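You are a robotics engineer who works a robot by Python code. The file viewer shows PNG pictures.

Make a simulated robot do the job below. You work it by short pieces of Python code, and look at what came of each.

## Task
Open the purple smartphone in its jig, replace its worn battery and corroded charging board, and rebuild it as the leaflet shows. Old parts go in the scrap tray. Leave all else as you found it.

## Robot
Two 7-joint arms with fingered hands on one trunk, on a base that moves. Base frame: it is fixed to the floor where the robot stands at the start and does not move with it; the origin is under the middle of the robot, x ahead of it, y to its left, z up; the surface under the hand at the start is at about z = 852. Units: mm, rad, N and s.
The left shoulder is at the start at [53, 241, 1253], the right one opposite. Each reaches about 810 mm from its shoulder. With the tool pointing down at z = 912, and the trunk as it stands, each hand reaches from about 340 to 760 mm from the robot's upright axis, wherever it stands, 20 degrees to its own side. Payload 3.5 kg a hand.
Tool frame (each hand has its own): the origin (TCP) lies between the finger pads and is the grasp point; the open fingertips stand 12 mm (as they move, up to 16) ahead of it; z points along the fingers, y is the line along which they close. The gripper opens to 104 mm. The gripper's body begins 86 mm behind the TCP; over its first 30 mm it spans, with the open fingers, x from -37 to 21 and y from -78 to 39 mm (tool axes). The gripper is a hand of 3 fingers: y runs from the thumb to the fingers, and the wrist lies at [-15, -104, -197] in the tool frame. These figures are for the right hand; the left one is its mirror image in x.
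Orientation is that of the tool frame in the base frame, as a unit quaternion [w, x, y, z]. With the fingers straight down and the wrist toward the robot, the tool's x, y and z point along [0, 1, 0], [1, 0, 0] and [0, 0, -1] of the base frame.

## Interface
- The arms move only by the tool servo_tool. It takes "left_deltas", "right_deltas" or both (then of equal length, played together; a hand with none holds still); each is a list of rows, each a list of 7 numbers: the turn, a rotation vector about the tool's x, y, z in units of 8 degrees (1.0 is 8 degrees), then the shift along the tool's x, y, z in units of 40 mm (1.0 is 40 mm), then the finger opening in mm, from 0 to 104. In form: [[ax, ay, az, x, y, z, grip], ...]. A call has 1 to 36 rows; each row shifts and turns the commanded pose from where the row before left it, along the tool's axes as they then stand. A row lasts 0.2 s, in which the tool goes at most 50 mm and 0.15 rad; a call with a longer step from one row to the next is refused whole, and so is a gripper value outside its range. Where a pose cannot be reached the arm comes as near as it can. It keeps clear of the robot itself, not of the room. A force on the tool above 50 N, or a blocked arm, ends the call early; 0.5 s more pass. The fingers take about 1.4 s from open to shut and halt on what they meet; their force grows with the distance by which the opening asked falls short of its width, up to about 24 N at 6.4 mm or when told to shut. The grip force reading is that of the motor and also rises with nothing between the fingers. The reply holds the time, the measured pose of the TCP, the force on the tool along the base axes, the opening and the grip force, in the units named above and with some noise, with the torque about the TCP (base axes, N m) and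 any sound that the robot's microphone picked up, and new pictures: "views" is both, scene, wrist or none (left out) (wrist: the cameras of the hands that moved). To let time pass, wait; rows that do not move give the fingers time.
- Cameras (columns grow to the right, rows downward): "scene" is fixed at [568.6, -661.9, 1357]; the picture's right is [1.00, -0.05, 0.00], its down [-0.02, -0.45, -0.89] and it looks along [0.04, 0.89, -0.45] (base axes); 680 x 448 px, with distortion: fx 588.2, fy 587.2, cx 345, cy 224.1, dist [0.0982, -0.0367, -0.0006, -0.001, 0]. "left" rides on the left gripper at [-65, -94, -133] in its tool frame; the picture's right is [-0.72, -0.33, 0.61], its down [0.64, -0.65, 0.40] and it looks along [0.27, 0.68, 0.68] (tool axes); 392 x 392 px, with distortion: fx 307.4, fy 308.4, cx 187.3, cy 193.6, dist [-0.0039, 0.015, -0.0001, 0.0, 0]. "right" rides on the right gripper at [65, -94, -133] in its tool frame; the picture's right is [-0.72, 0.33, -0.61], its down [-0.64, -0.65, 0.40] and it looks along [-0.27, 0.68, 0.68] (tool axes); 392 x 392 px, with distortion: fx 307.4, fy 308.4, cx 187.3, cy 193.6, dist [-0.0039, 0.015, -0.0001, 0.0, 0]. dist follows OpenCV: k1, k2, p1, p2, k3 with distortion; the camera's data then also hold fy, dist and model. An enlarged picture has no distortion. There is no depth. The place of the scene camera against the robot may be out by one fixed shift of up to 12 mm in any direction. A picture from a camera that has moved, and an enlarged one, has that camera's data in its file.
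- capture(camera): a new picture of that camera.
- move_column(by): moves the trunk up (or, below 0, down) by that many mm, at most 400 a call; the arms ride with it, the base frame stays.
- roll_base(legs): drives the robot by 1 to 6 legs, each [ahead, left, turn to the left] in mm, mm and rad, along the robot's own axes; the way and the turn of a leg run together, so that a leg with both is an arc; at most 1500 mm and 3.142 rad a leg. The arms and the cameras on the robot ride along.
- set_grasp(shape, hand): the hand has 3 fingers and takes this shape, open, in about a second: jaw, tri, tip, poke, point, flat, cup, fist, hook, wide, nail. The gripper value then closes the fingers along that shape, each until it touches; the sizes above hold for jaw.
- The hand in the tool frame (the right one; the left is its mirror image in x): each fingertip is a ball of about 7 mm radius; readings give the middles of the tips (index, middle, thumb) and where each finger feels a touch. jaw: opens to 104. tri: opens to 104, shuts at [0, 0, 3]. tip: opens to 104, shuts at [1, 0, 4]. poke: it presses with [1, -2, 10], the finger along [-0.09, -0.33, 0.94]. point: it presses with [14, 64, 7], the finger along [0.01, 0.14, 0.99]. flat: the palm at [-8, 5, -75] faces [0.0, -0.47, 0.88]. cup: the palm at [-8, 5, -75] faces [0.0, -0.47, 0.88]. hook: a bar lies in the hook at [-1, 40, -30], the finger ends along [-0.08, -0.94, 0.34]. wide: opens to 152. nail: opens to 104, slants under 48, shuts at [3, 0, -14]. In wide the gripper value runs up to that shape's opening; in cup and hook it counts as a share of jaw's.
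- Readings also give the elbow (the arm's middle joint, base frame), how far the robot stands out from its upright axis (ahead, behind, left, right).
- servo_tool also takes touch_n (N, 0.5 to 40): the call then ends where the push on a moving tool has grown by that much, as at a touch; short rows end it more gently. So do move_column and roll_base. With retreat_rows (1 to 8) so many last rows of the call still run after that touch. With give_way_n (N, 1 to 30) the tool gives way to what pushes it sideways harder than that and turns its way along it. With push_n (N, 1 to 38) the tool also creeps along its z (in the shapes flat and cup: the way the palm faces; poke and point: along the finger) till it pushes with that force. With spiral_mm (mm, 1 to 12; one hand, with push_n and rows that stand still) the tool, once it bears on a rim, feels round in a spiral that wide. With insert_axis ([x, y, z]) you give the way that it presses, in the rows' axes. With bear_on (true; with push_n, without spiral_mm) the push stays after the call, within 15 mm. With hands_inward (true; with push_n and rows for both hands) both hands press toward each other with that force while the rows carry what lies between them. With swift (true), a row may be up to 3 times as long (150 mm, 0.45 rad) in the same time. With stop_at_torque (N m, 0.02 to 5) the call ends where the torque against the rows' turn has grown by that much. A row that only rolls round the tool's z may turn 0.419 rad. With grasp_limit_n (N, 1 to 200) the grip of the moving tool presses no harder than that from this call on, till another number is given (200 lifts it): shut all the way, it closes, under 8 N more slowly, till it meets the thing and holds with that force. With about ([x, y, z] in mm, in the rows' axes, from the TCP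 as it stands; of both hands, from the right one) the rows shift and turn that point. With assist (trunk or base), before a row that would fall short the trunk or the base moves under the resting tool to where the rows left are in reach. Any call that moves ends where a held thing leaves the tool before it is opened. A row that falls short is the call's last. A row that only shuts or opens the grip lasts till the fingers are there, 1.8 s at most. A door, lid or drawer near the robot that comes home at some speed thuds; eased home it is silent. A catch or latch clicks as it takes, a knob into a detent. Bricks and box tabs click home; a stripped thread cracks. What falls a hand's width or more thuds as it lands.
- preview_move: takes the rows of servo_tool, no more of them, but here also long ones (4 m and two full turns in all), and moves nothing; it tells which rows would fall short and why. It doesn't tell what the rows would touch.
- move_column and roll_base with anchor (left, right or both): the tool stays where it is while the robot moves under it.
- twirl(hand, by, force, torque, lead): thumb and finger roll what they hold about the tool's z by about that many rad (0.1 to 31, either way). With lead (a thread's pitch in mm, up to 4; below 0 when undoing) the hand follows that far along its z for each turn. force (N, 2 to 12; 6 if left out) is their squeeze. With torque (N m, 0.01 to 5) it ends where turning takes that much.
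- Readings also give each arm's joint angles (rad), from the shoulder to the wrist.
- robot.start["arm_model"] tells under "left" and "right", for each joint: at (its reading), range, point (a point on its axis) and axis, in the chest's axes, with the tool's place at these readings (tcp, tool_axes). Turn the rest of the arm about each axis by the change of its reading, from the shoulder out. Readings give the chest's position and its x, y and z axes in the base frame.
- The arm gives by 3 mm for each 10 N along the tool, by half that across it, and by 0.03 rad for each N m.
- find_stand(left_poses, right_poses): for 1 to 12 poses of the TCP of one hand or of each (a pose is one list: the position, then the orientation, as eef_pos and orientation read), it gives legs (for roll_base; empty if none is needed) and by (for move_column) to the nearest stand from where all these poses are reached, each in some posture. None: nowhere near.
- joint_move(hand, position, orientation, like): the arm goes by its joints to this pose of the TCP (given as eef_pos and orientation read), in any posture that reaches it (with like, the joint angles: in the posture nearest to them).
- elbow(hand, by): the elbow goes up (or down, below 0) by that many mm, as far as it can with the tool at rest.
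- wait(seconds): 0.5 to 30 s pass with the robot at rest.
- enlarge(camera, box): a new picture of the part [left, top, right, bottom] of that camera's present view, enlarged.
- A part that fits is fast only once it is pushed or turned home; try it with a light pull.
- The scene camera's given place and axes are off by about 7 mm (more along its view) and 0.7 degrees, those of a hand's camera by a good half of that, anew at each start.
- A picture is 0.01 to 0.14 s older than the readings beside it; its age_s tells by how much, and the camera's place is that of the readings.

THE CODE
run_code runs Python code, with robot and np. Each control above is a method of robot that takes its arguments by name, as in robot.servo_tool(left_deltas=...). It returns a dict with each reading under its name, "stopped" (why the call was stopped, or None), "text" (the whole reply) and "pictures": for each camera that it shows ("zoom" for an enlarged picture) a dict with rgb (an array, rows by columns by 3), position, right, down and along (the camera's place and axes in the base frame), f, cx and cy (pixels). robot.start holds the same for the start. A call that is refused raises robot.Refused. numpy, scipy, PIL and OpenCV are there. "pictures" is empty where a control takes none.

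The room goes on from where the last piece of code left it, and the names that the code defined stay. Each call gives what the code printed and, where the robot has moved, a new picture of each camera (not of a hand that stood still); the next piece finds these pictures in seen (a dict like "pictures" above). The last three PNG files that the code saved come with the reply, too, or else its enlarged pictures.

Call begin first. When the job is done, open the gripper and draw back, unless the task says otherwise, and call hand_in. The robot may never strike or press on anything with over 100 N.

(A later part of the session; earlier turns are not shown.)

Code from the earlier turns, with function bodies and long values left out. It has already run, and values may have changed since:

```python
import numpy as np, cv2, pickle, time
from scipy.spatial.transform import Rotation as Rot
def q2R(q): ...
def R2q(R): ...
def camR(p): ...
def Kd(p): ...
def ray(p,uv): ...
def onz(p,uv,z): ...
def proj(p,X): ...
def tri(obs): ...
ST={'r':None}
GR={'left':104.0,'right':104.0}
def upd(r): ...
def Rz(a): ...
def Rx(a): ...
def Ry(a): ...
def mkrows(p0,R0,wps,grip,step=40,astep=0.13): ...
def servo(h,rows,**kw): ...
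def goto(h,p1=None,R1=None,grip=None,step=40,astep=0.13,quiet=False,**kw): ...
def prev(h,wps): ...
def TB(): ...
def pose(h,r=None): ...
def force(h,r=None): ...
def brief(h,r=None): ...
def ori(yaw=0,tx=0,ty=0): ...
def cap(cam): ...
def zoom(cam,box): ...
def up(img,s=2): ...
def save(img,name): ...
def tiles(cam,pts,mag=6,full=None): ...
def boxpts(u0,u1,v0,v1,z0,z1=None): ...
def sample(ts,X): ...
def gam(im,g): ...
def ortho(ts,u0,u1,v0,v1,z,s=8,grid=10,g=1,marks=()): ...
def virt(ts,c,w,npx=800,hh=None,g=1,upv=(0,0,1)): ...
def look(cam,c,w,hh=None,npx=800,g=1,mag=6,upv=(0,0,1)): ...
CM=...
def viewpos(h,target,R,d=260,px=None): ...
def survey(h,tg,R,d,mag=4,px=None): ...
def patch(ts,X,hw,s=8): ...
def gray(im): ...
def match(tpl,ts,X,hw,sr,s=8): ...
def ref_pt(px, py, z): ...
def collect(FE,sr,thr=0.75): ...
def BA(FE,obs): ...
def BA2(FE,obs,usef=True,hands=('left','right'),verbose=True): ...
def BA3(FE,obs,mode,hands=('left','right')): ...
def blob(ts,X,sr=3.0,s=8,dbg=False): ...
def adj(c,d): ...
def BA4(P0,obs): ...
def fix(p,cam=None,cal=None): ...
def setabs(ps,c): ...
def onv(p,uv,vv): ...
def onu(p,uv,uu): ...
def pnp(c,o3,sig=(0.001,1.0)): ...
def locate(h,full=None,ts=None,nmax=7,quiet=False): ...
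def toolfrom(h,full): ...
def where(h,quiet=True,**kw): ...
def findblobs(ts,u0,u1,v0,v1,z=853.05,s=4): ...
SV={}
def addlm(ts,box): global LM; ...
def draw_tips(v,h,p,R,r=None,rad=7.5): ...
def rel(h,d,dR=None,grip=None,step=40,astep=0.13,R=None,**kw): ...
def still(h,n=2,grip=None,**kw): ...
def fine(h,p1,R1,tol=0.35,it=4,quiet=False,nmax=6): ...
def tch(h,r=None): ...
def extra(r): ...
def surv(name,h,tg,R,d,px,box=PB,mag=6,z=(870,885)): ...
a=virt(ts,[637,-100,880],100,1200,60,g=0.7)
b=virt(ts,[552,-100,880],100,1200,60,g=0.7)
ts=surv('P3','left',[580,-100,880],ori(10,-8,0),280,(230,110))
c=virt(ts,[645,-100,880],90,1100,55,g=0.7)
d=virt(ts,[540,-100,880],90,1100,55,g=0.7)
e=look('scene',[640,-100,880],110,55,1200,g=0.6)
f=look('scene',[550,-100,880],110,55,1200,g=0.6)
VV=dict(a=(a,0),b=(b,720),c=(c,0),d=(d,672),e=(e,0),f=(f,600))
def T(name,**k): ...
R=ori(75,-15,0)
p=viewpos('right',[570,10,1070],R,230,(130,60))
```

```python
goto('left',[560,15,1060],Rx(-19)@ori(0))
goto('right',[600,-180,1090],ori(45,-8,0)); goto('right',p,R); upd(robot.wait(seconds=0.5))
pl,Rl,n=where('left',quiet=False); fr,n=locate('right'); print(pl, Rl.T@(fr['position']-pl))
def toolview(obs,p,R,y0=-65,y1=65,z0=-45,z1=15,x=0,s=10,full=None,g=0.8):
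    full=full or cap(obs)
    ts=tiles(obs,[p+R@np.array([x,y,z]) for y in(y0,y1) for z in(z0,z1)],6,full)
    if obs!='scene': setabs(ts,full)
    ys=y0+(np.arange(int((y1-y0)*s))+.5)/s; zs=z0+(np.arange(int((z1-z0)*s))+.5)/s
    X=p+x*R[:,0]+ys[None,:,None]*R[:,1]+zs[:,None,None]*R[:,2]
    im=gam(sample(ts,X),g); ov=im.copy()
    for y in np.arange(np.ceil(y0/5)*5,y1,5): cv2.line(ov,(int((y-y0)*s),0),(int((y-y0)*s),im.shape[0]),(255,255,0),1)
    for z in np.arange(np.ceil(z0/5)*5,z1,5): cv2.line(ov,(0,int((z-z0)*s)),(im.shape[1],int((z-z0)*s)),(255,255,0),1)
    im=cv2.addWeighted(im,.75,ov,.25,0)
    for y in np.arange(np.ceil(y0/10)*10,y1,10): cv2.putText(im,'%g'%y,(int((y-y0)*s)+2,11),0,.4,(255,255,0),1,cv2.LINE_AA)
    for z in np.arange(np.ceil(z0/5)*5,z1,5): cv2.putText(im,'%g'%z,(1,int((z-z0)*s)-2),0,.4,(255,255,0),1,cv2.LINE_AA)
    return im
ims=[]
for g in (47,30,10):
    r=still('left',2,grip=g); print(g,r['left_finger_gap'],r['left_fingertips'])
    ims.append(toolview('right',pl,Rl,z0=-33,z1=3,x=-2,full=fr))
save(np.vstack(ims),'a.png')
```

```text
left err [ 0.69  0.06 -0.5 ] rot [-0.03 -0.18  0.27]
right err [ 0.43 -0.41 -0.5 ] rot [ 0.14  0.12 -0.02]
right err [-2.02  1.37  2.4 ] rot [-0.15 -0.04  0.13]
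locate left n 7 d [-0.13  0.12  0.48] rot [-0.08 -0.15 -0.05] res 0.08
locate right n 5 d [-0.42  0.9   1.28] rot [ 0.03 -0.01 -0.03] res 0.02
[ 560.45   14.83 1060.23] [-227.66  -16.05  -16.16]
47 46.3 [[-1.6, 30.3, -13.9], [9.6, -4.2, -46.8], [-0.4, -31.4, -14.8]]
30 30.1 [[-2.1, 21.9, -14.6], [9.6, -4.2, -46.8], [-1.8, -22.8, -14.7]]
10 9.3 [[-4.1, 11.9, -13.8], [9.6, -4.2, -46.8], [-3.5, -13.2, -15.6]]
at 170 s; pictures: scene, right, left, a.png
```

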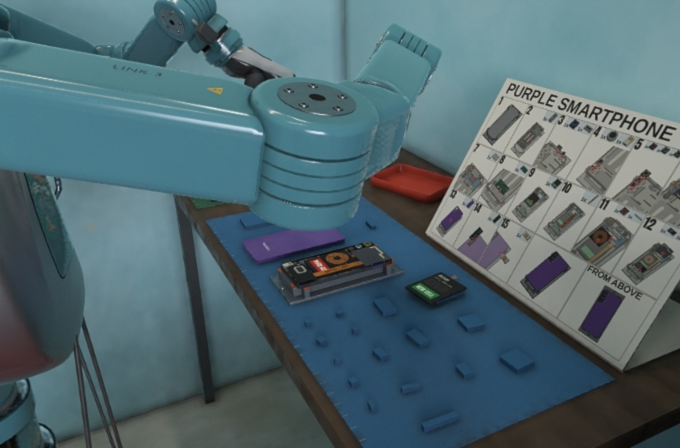

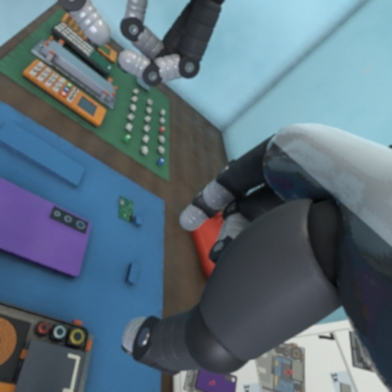

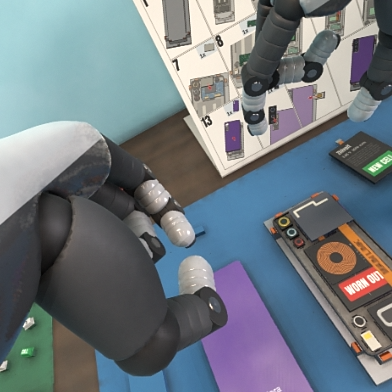

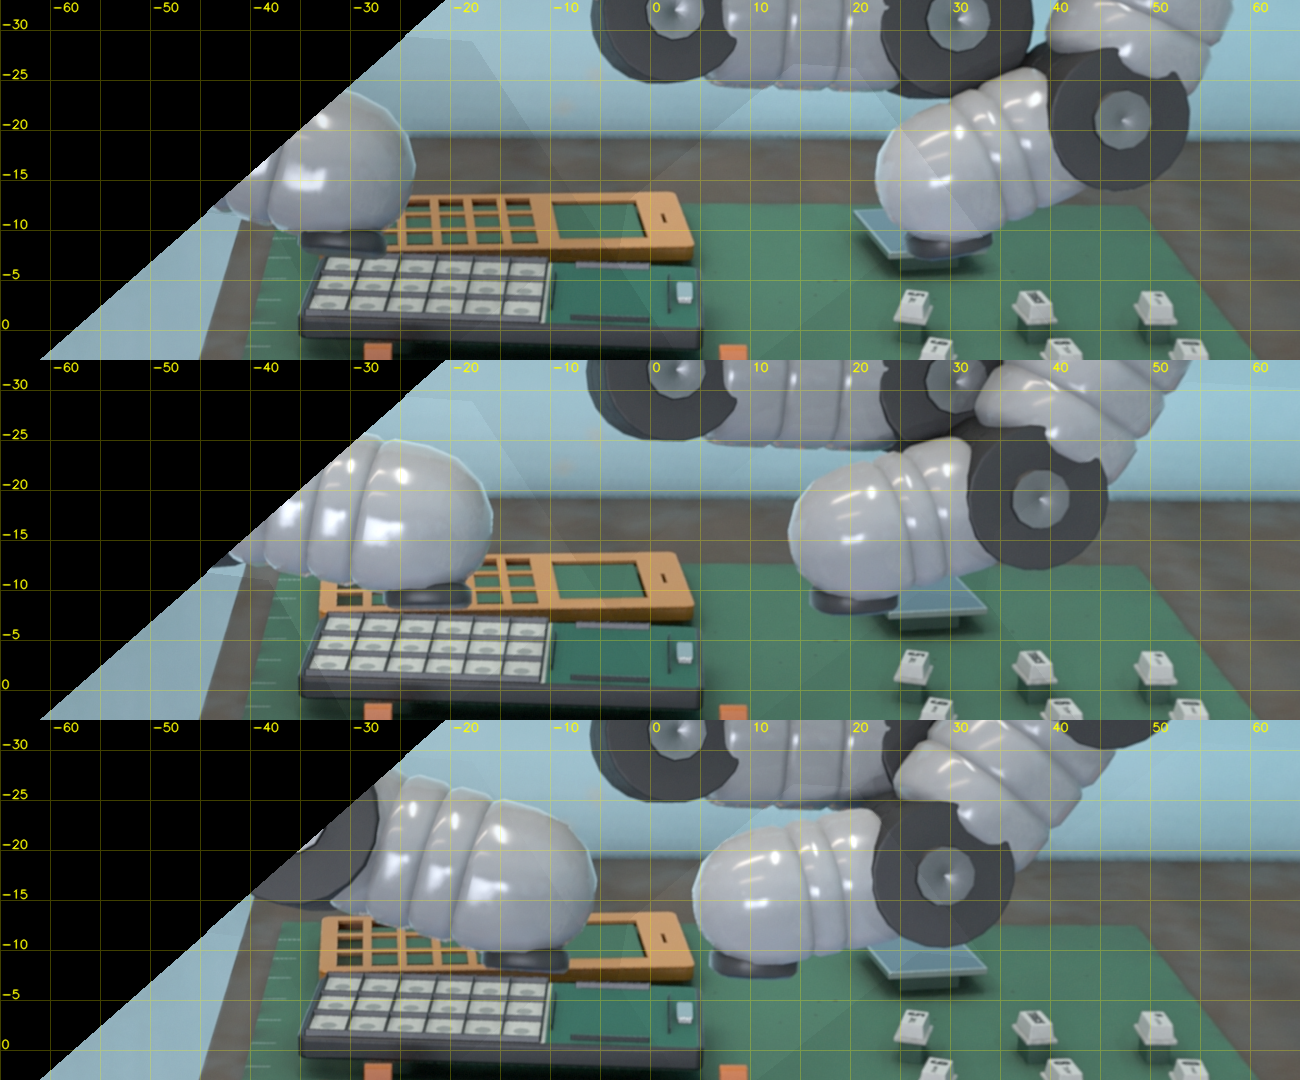

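```python
rel('left',[25,0,-12]); upd(robot.wait(seconds=0.5)); pl,Rl,n=where('left',quiet=False); fr,n=locate('right')
ims=[]
for g in (60,56,52,48):
    r=still('left',2,grip=g); print(g,r['left_finger_gap'],r['left_fingertips'])
    ims.append(toolview('right',pl,Rl,z0=-27,z1=5,x=-1,full=fr))
save(np.vstack(ims),'a.png')
```

```text
locate left n 7 d [ 0.92  0.44 -0.36] rot [-0.02 -0.19  0.05] res 0.07
locate right n 5 d [-0.35  0.97  1.22] rot [ 0.03 -0.01 -0.01] res 0.02
60 59.7 [[-0.6, 37.0, -4.7], [9.6, -4.2, -46.8], [-0.1, -37.9, -6.8]]
56 55.2 [[-0.5, 34.1, -7.0], [9.0, -4.1, -48.2], [-0.2, -34.7, -8.3]]
52 38.1 [[-1.7, 22.3, -11.1], [9.1, -4.3, -50.9], [-0.5, -24.3, -11.9]]
48 47.8 [[-1.0, 31.1, -13.8], [8.1, -4.2, -47.4], [-1.2, -32.5, -14.0]]
at 175 s; pictures: scene, left, a.png
```

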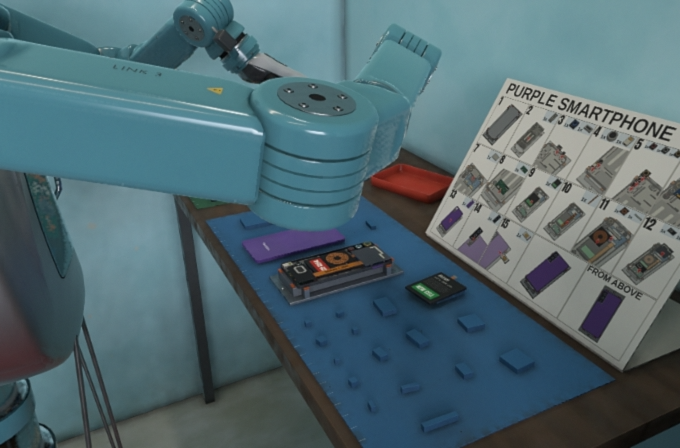

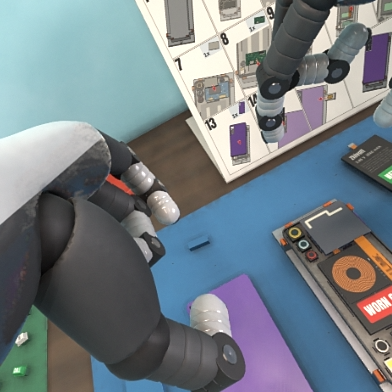

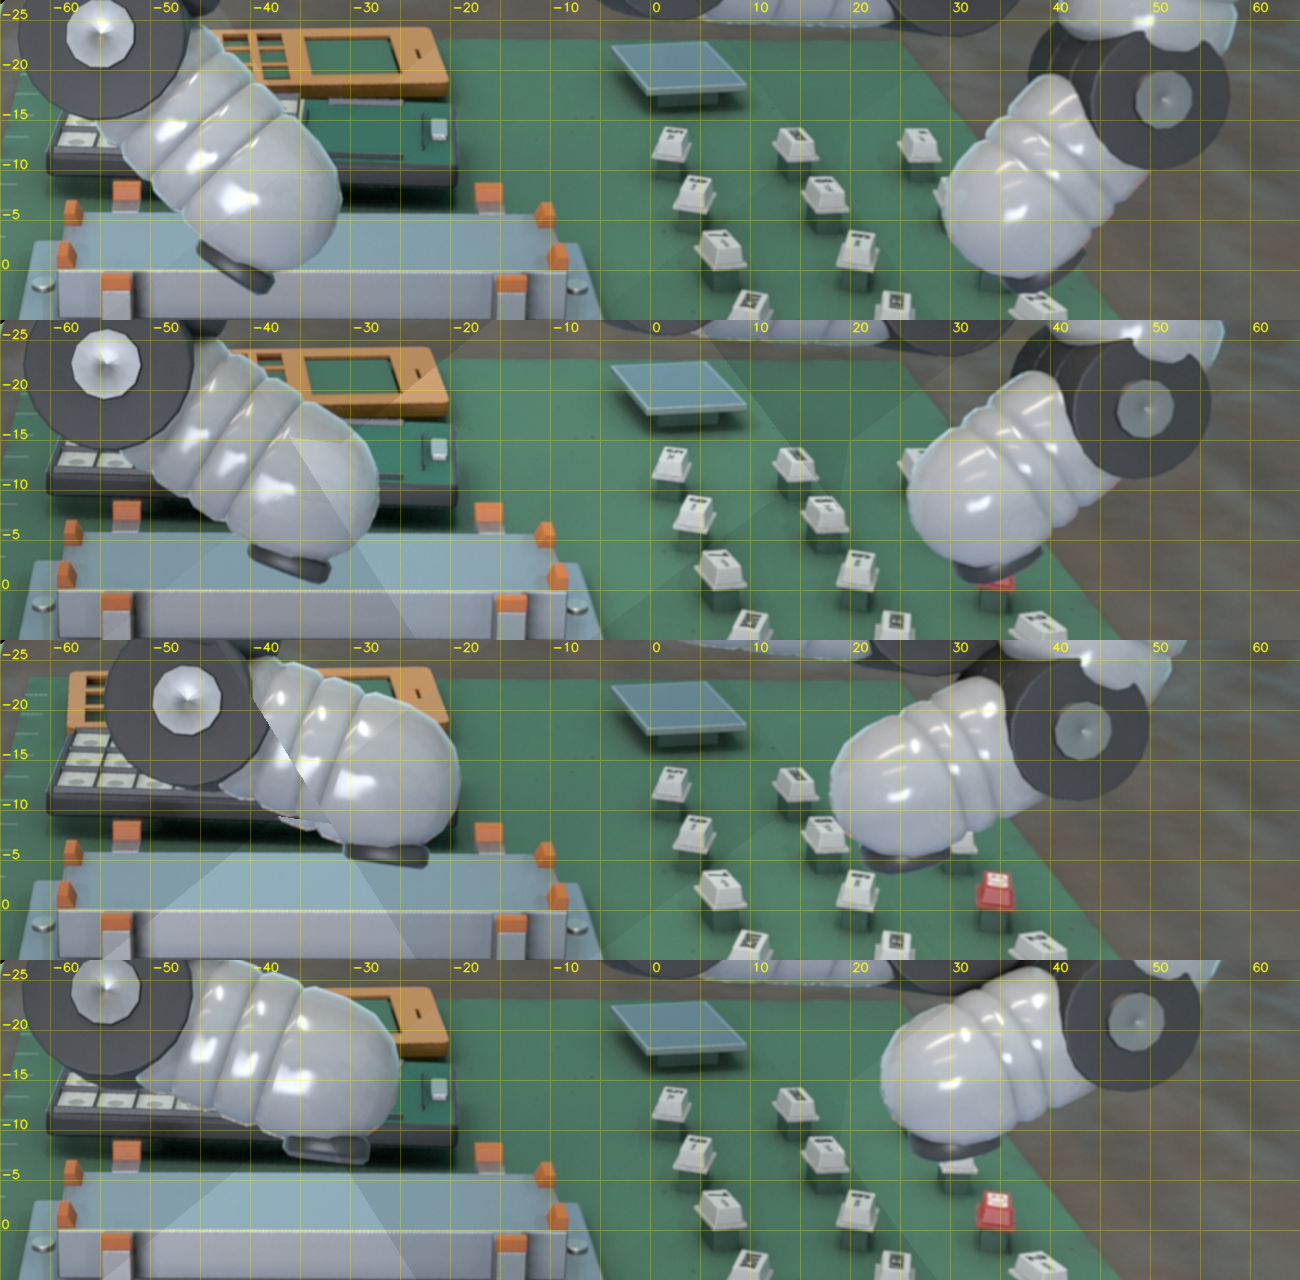

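```python
goto('right',[560,-230,1110],ori(40)); goto('right',[470,-330,1170],ori(10))
goto('left',[575,147,900],ori(0),grip=44); fine('left',[575,147,858],ori(0))
def probe(h,d,n,fmax=2.0,verbose=True,loc=True):
    f0=force(h,still(h,3)); out=[]
    for i in range(n):
        rel(h,d); extra(ST['r']); r=still(h,3); extra(r); f=force(h)-f0
        p=where(h,nmax=3)[0] if loc else pose(h)[0]
        if verbose: print('  ',i,p,'F',f,'gap',r[h+'_finger_gap'],r.get(h+'_touch'))
        if -np.dot(f,d)/np.linalg.norm(d)>fmax: break
    return p,f
probe('left',[0,0,-0.7],12,3.0); print(ST['r']['left_fingertips'])
v=look('scene',[575,147,868],110,55,1100,g=0.8); save(v['rgb'],'a.png')
```

```text
right err [ 1.83 -1.98  0.3 ] rot [ 0.48  0.07 -0.  ]
right err [-1.71  0.95  0.9 ] rot [-0.32  0.04 -0.14]
left err [-0.02 -0.43 -1.1 ] rot [-0.1  -0.06 -0.01]
 fine left n 5 e [  1.01   1.4  -41.44] er [0.14 0.15 0.05]
 fine left n 5 e [-0.5  -0.8  -0.05] er [ 0.15 -0.04  0.06]
 fine left n 4 e [ 1.09  0.71 -0.07] er [ 0.08 -0.06  0.01]
 fine left n 5 e [-0.27 -0.2   0.02] er [ 0.15 -0.    0.02]
   0 [575.15 147.36 856.88] F [0.04 0.45 0.25] gap 44.3 None
   1 [575.14 147.42 856.96] F [0.1  0.37 0.13] gap 44.3 None
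   2 [575.05 147.32 855.86] F [-0.09 -0.13  0.24] gap 44.3 None
   3 [575.08 147.34 854.88] F [-0.05  0.5   0.04] gap 44.3 None
   4 [575.13 147.39 854.9 ] F [0.02 0.24 0.02] gap 44.3 None
   5 [575.07 147.26 853.93] F [-0.01  0.38  0.43] gap 43.6 [[-4.5, 26.1, -6.4], None, None]
   6 [574.94 147.37 853.45] F [0.05 0.74 1.44] gap 44.3 [[-4.9, 25.7, -7.3], None, None]
   7 [574.96 147.39 853.73] F [-0.46  0.44  1.88] gap 44.1 [[-4.8, 25.9, -5.2], None, None]
   8 [575.25 147.2  853.68] F [-0.37  0.55  4.24] gap 43.7 [[-4.8, 25.5, -5.5], None, None]
[[-1.3, 29.2, -14.4], [8.1, -4.2, -47.4], [-0.7, -30.3, -15.7]]
at 193 s; pictures: scene, right, left, a.png
```

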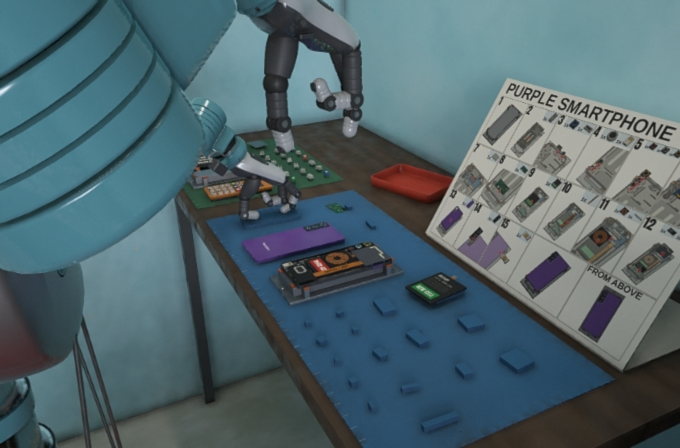

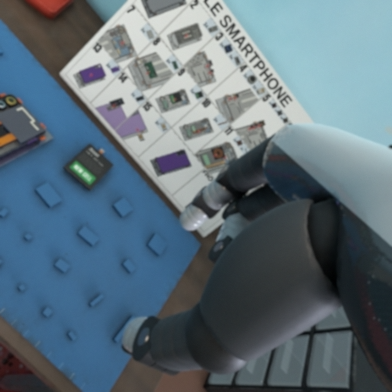

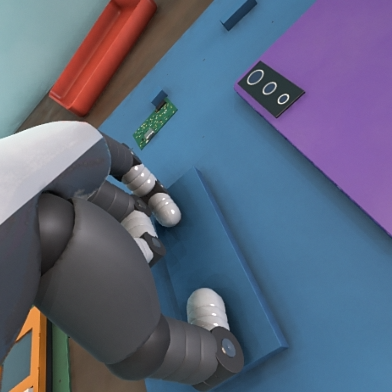

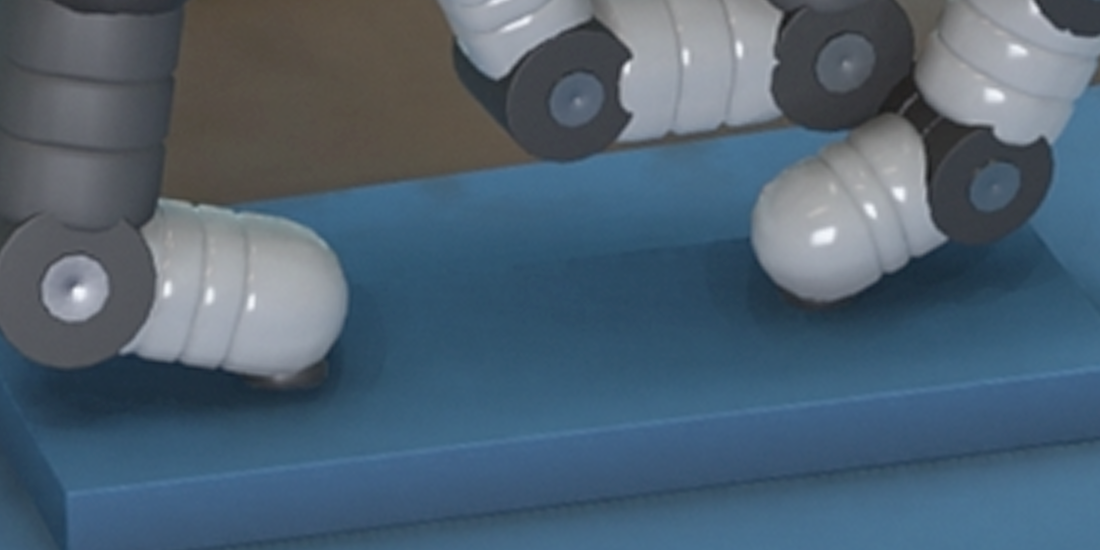

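```python
rel('left',[0,0,5]); 
R=ori(0,-2.5,0); print((R@np.array([0,-26,-7]))[2],(R@np.array([0,26,-7]))[2])
fine('left',[575,147,857],R)
probe('left',[0,0,-1.05],8,3.0); print(ST['r']['left_fingertips']); p,R,n=where('left'); print(np.degrees(Rot.from_matrix(ori(0).T@R).as_rotvec()))
```

```text
5.859233479574269 8.127441622571741
 fine left n 4 e [-0.06 -0.09  1.22] er [ 0.   -2.66  0.04]
 fine left n 5 e [-0.06 -0.61 -0.89] er [-0.08  0.13 -0.02]
 fine left n 5 e [0.2  0.19 0.03] er [-0.1   0.13 -0.02]
   0 [575.64 146.2  855.91] F [-0.12  0.27  0.16] gap 44.3 None
   1 [575.55 146.14 854.96] F [ 0.1   0.29 -0.2 ] gap 44.3 None
   2 [575.67 146.14 854.48] F [-0.05  0.33  1.19] gap 44.3 [None, None, [3.5, -25.6, -7.1]]
   3 [575.24 146.51 854.68] F [0.94 0.6  3.4 ] gap 44.7 [None, None, [1.9, -25.7, -6.6]]
[[-0.6, 28.8, -14.8], [8.1, -4.2, -47.4], [-1.3, -29.6, -14.9]]
[-2.53  0.09 -0.02]
at 200 s; pictures: scene, 873_zoom.png, 874_zoom.png, 875_zoom.png
```

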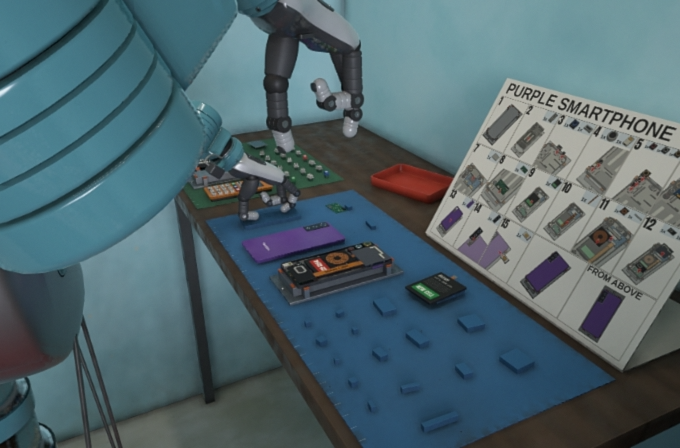

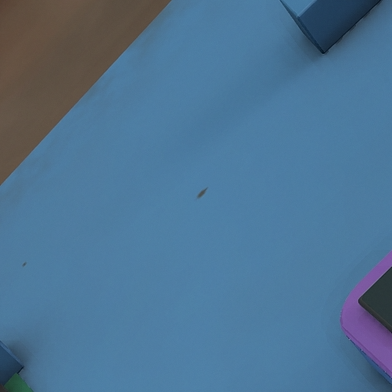

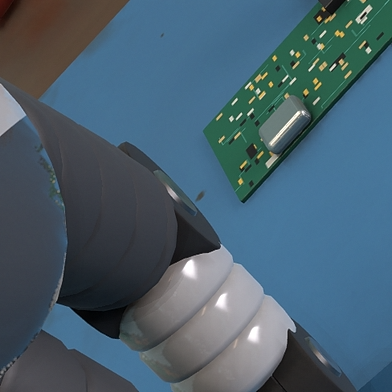

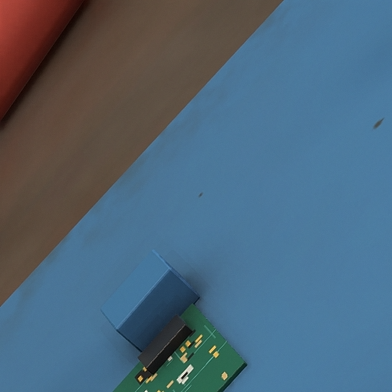

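```python
rel('left',[0,0,80],step=20)
f=SV['L2']['full']; print('tray rim corners',onz(f,[(190,27),(237,25),(165,126),(131,117)],872))
print('tray',tri([(f,(237,27)),(cap('scene'),(428,196))]),tri([(f,(131,117)),(cap('scene'),(399,164))]))
def bpose(p,R): return [float(x) for x in TB()@np.array(p,float)]+R2q(TB()@R)
keys=[([652,-111,874],ori(-90)),([530,-110,874],ori(-90)),([530,-110,874],ori(0)),([708,-212,860],ori(-83)),([703,142,848],ori(-85)),([610,147,855],ori(-90)),([615,-214,855],ori(-90))]
r=robot.find_stand(left_poses=[bpose(*k) for k in keys]); print(r['text'])
print(TB().T@np.r_[ST['r']['robot x, y, heading'][:2],0], TB().T@np.array(ST['r']['chest position']))
save(np.zeros((4,4,3),np.uint8),'a.png')
```

```text
tray rim corners [[990.79  97.03 872.  ]
 [873.73  63.07 872.  ]
 [821.98 203.67 872.  ]
 [917.78 245.84 872.  ]]
tray (array([880.03,  63.57, 869.37]), array([1.84, 1.84])) (array([926.71, 248.26, 869.9 ]), array([1.41, 1.41]))
legs: [[75.0, -75.0, 0.0]]
by: -200.0
[ 88.09 -69.72   0.  ] [ 120.47  -69.23 1259.7 ]
at 201 s; pictures: scene, left
```

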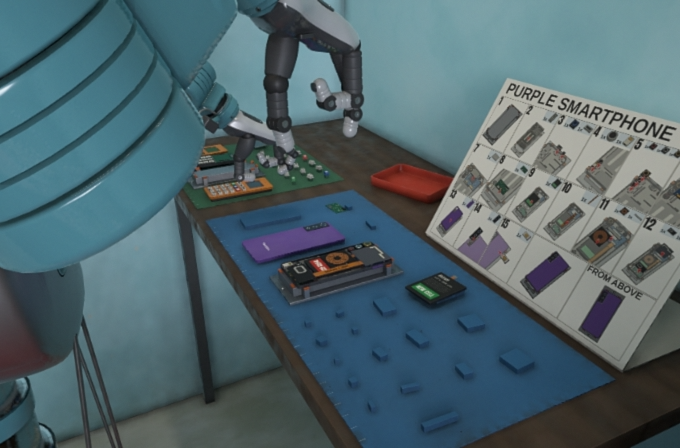

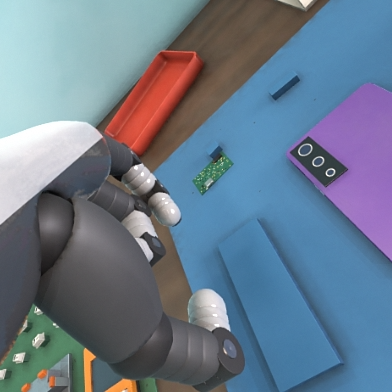

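```python
goto('left',[520,120,1060],ori(-40))
goto('right',[420,-380,1260],ori(10))
r=upd(robot.roll_base(legs=[[100,-40,0]])); extra(r); r=upd(robot.move_column(by=-70)); extra(r); brief('left'); brief('right')
print(r['left_elbow'],r['right_elbow'],r['robot x, y, heading'])
for k in keys: prev('left',[(np.array(k[0])+[0,0,40],k[1]),k])
save(np.zeros((4,4,3),np.uint8),'a.png')
```

```text
left err [0.57 1.91 0.5 ] rot [0.22 0.05 0.12]
right err [-1.06  0.62 -0.4 ] rot [-0.13 -0.39  0.11]
left p [620.    80.64 991.5 ] F [-0.73  0.33  1.2 ] gap 43.5 gf 0.0 t 207.3
right p [ 519.  -418.3 1190.8] F [-0.36 -1.04 -0.4 ] gap 60.3 gf 0.0 t 207.3
[215.1, 507.0, 1076.4] [564.0, -451.9, 1203.6] [217.5, -18.8, 0.43]
every row is in reach
left fingertips at the last pose, as now bent (base frame): [[651.0, 141.0, 887.0], [647.0, 176.0, 920.0], [627.0, 195.0, 888.0]]
every row is in reach
left fingertips at the last pose, as now bent (base frame): [[540.0, 92.0, 887.0], [535.0, 126.0, 920.0], [515.0, 146.0, 888.0]]
left hand would fall short: row 4 (row 4: the arm would meet the robot's body; short by 15.0 mm and 0.0 rad; the last pose is in reach with the trunk moved by 50.0 mm; with assist the robot looks for a place from which the rows are in reach)
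left fingertips at the last pose, as now bent (base frame): [[556.0, 130.0, 887.0], [521.0, 125.0, 920.0], [502.0, 106.0, 888.0]]
every row is in reach
left fingertips at the last pose, as now bent (base frame): [[747.0, 74.0, 873.0], [738.0, 108.0, 906.0], [716.0, 124.0, 874.0]]
every row is in reach
left fingertips at the last pose, as now bent (base frame): [[596.0, 394.0, 861.0], [588.0, 428.0, 894.0], [567.0, 445.0, 861.0]]
every row is in reach
left fingertips at the last pose, as now bent (base frame): [[507.0, 359.0, 868.0], [502.0, 393.0, 901.0], [482.0, 413.0, 869.0]]
every row is in reach
left fingertips at the last pose, as now bent (base frame): [[660.0, 32.0, 868.0], [656.0, 67.0, 901.0], [636.0, 86.0, 869.0]]
at 207 s; pictures: scene, right, left
```

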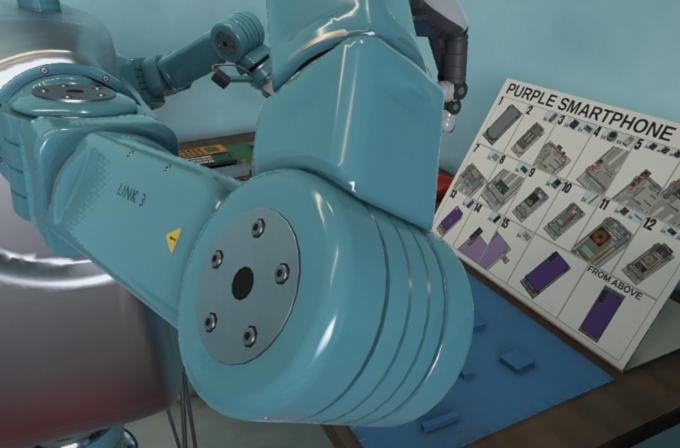

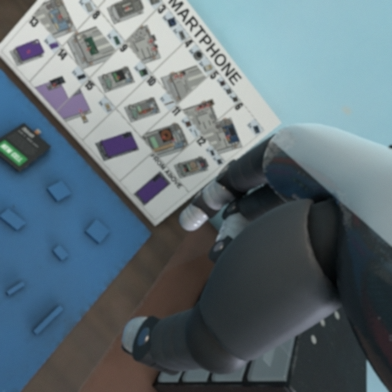

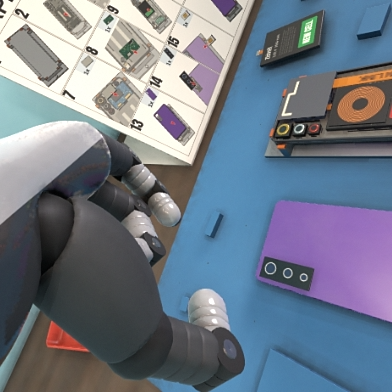

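```python
RO=ori(62,-18,0); PO=viewpos('right',[600,-100,880],RO,330,(120,130)); print(PO,PO+RO@CM['right'][0])
prev('right',[([560,-380,1050],ori(40,-10,0)),(PO,RO)])
goto('right',[560,-380,1050],ori(40,-10,0)); goto('right',PO,RO); print(ST['r']['right_elbow'])
goto('left',[652,-111,930],ori(-90),grip=48); fine('left',[651.75,-111.25,882],ori(-90,0.3,0)); print(ST['r']['left_fingertips'],ST['r']['left_finger_gap'],ST['r']['left_elbow'])
def obs(c,w,hh=None,npx=1100,g=0.7,cam='right',loc=True):
    v=look(cam,c,w,hh or w*0.55,npx,g)
    if loc and cam!='scene':
        full,n=locate(cam,quiet=True,nmax=5); setabs(v['ts'],full); ts=v['ts']; v=virt(ts,c,w,npx,hh or w*0.55,g); v['ts']=ts
    return v
v=obs([650,-110,885],100); w=obs([650,-110,883],90,70,cam='left'); save(np.vstack([v['rgb'],w['rgb']]),'a.png')
```

```text
[ 585.62 -278.74  930.2 ] [ 466.96 -363.44 1027.64]
every row is in reach
right fingertips at the last pose, as now bent (base frame): [[650.0, 22.0, 937.0], [656.0, -33.0, 973.0], [646.0, -48.0, 915.0]]
right err [-0.57 -0.62 -2.5 ] rot [-0.09  0.08  0.37]
right err [-0.93 -0.47  0.6 ] rot [-0.01  0.06 -0.29]
[570.9, -438.0, 1125.6]
left err [-0.32  0.91 -0.3 ] rot [0.25 0.06 0.25]
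 fine left n 6 e [  0.67  -1.19 -48.35] er [ 0.19 -0.19 -0.26]
 fine left n 6 e [0.37 1.45 0.14] er [ 0.3   0.15 -0.16]
 fine left n 6 e [-0.72 -0.6  -0.7 ] er [-0.05  0.05  0.34]
 fine left n 6 e [-0.61  0.15  0.81] er [-0.08 -0.02 -0.15]
 fine left n 6 e [ 0.48  0.01 -0.02] er [-0.04  0.06 -0.22]
[[-1.5, 31.3, -14.4], [8.1, -4.2, -47.4], [-1.0, -30.8, -13.7]] 47.4 [370.5, 398.4, 1023.2]
at 215 s; pictures: scene, right, left, a.png
```

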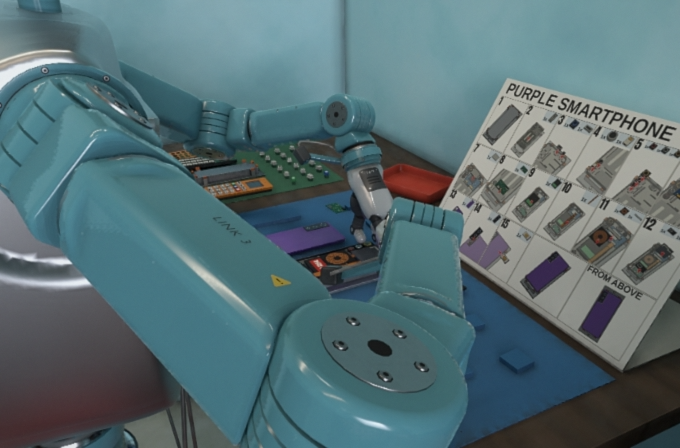

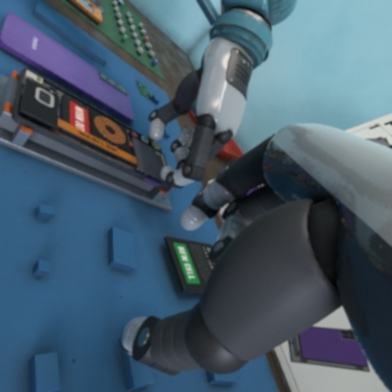

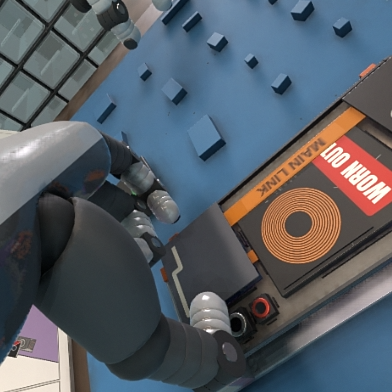

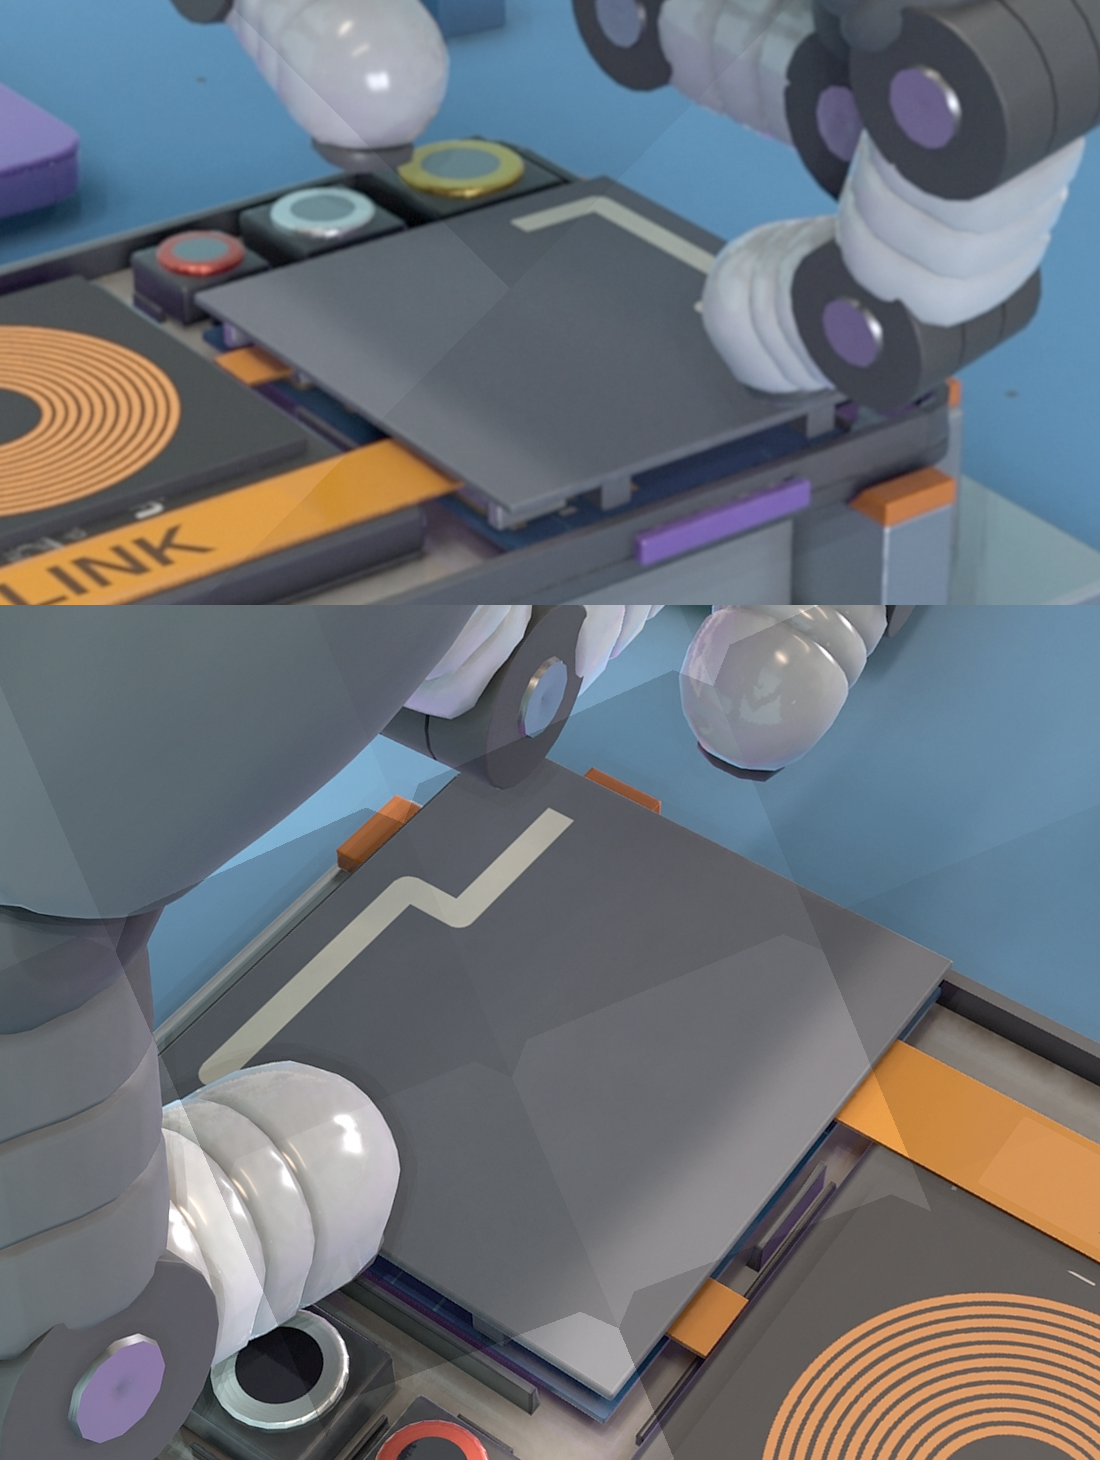

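```python
rel('left',[0,0,-4],step=2)
probe('left',[0,0,-1.05],5,0.7)
v=obs([650,-110,885],100); w=obs([650,-110,883],90,70,cam='left'); save(np.vstack([v['rgb'],w['rgb']]),'a.png')
```

```text
0 [ 651.45 -110.8   876.96] F [-0.02  0.1   0.06] gap 47.4 None
   1 [ 651.4  -110.89  875.81] F [-0.13  0.12  0.16] gap 47.4 None
   2 [ 651.35 -110.97  874.76] F [0.23 0.04 0.  ] gap 47.4 None
   3 [ 651.43 -110.83  874.1 ] F [0.05 0.44 0.05] gap 47.4 None
   4 [ 651.38 -110.85  873.78] F [0.47 0.21 2.07] gap 47.4 [None, None, [-0.4, -32.4, -7.4]]
at 222 s; pictures: scene, left, a.png
```

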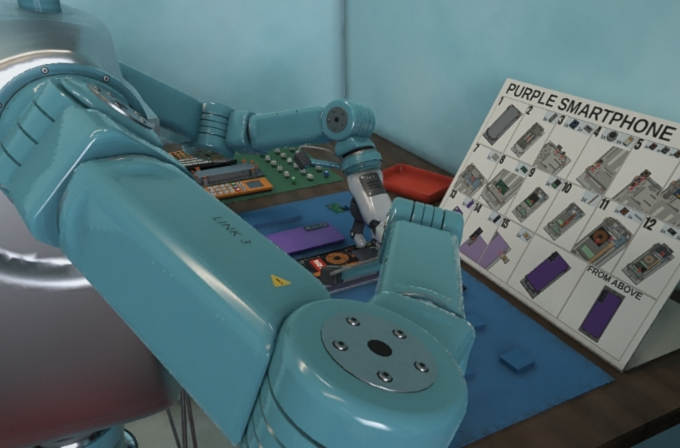

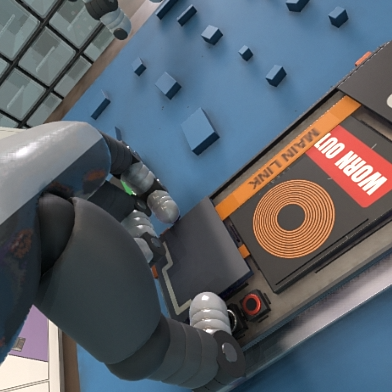

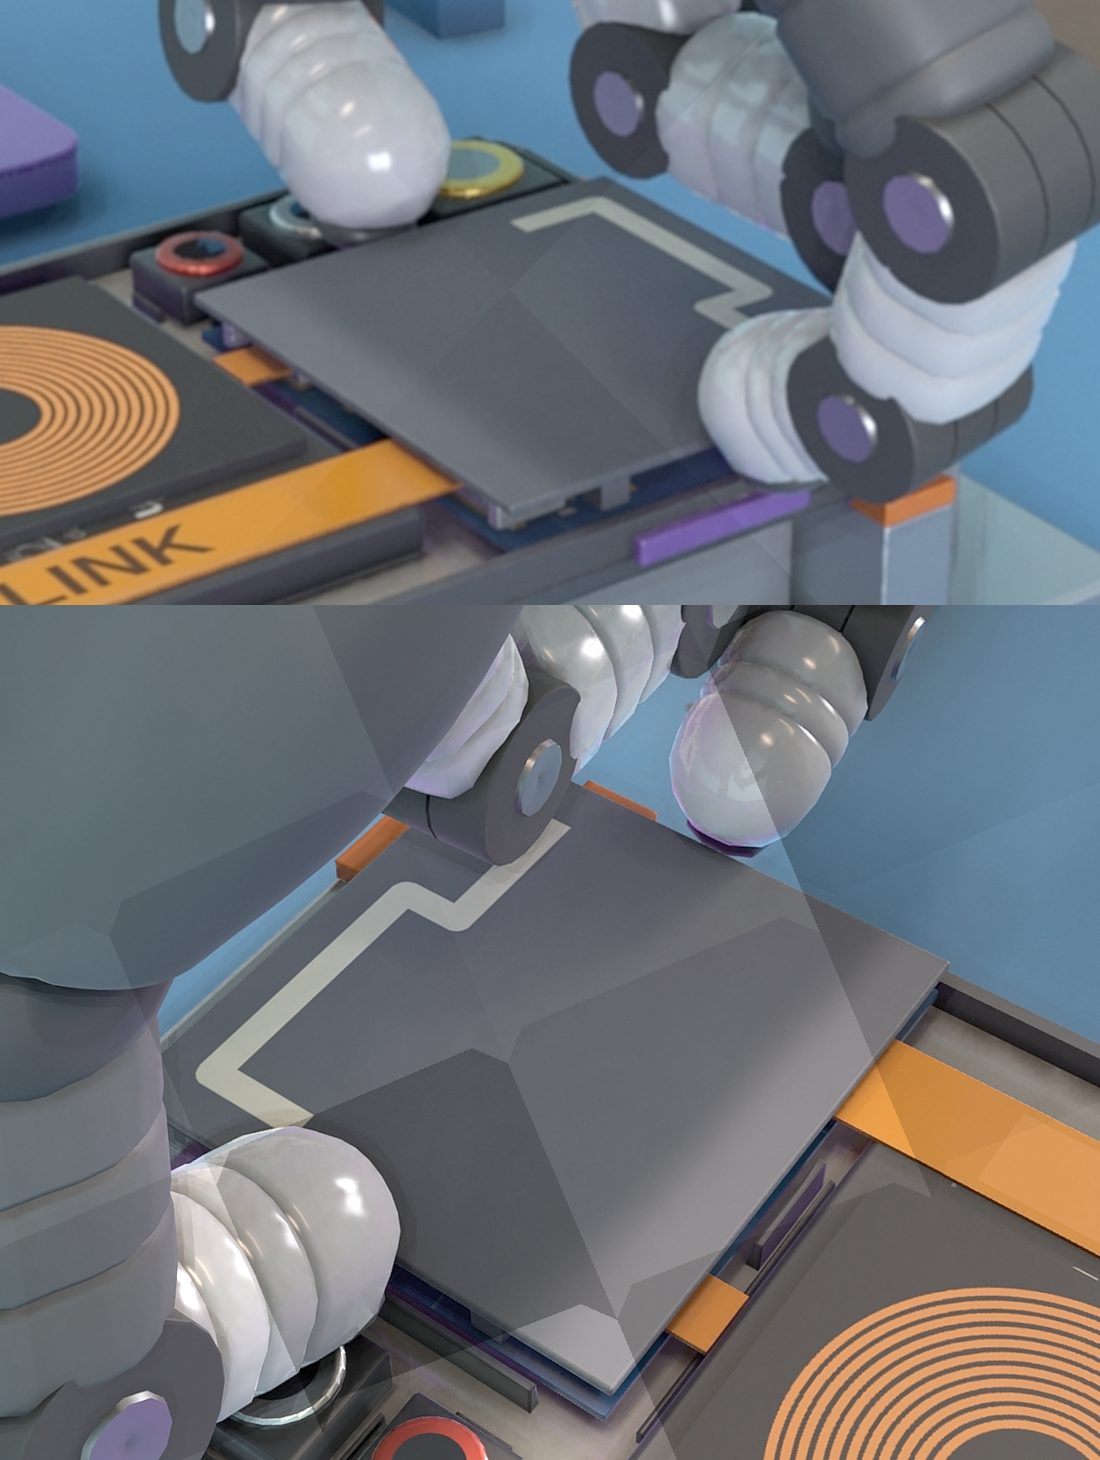

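```python
def rep(h):
    r=ST['r']; print('  ',h,'p',pose(h)[0],'F',force(h),'gap',r[h+'_finger_gap'],'gf',r[h+'_finger_force'],r.get(h+'_touch')); extra(r)
r=still('left',1,grip=34,grasp_limit_n=8); extra(r); r=still('left',3); rep('left')
def pull(h,n,dz=1.05,fmax=10,d=None):
    for i in range(n):
        r=rel(h,[0,0,dz] if d is None else d); extra(r); heard='heard' in r['text']; r=still(h,3); rep(h)
        if heard or 'heard' in r['text'] or force(h)[2]<-fmax or r['stopped']: break
pull('left',7,fmax=8)
v=obs([650,-110,885],100); w=obs([650,-110,883],90,70,cam='left'); save(np.vstack([v['rgb'],w['rgb']]),'a.png')
```

```text
left p [ 651.84 -110.71  872.7 ] F [0.19 0.57 2.44] gap 43.6 gf 5.0 [[-0.1, 26.5, -7.8], None, [-1.7, -25.2, -6.5]]
   left p [ 651.84 -110.71  872.8 ] F [0.4  0.09 0.79] gap 43.6 gf 4.5 [[-0.3, 25.9, -8.3], None, [0.3, -24.4, -6.7]]
   left p [ 651.93 -110.75  873.1 ] F [ 0.18 -0.55 -2.33] gap 43.5 gf 4.8 [[0.9, 26.2, -7.5], None, [1.6, -24.6, -7.1]]
   left p [ 652.81 -111.48  873.7 ] F [-0.32 -0.63 -4.19] gap 42.6 gf 4.7 [[0.4, 25.9, -7.2], None, [2.9, -25.4, -6.2]]
  >> heard: pop
STOPPED: stopped in row 1 (left hand): the held thing left the tool; the commanded pose is now the measured one
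   left p [ 653.64 -110.86  878.6 ] F [0.12 0.45 0.46] gap 29.2 gf 8.1 None
  >> stopped in row 1 (left hand): the held thing left the tool; the commanded pose is now the measured one
at 228 s; pictures: scene, left, a.png
```

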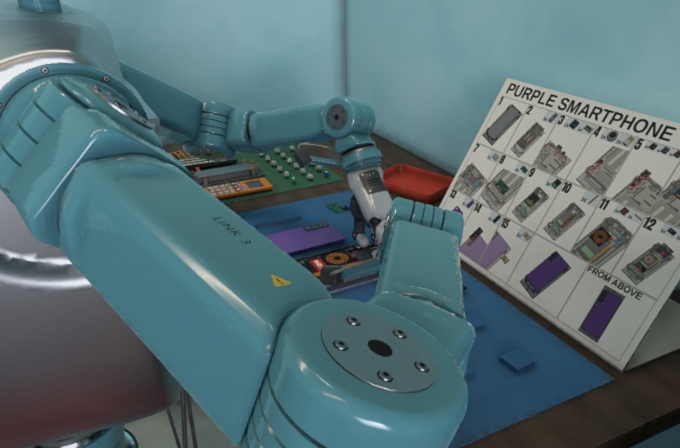

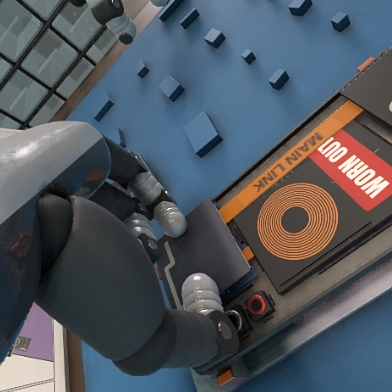

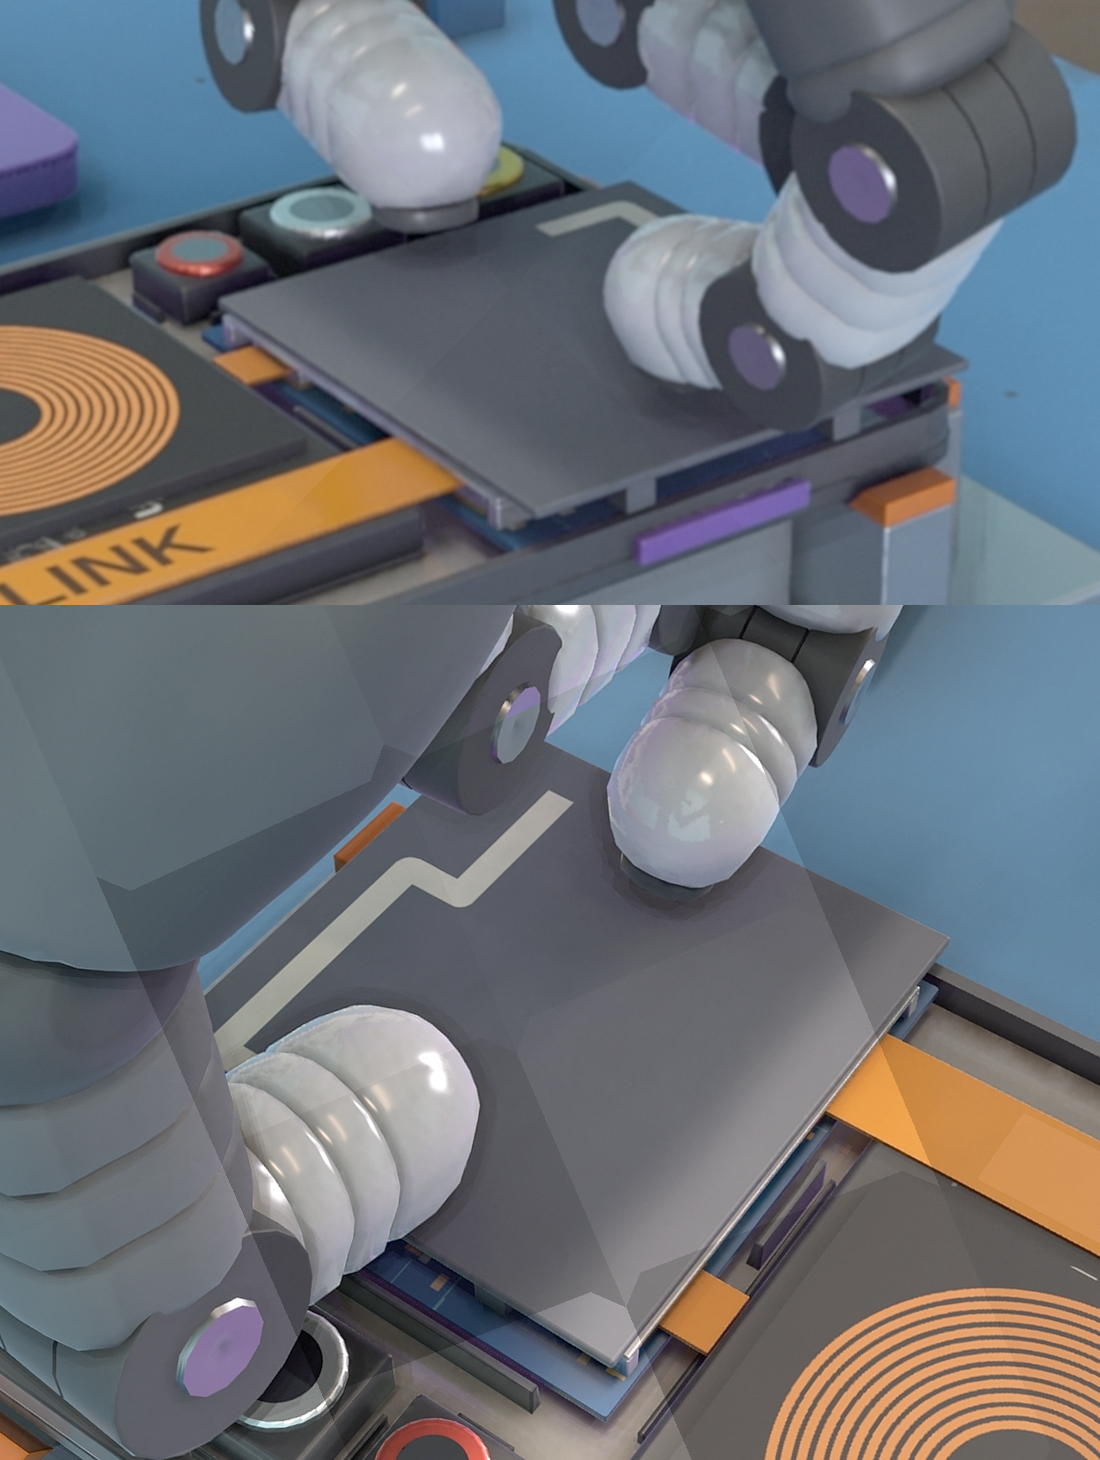

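```python
rel('left',[0,0,15],step=5); still('left',2,grip=48); rel('left',[25,-10,25]); upd(robot.wait(seconds=0.5))
v=obs([650,-110,883],80,50,npx=1200); w=obs([650,-110,883],80,70,cam='left')
def duo(v,w,box,z,s=9,g=0.7,grid=5): return np.hstack([ortho(x['ts'],*box,z,s=s,grid=grid,g=g) for x in (v,w)])
save(duo(v,w,(618,685,-145,-75),883),'a.png'); save(v['rgb'],'b.png')
```

```text
at 232 s; pictures: scene, left, a.png, b.png
```

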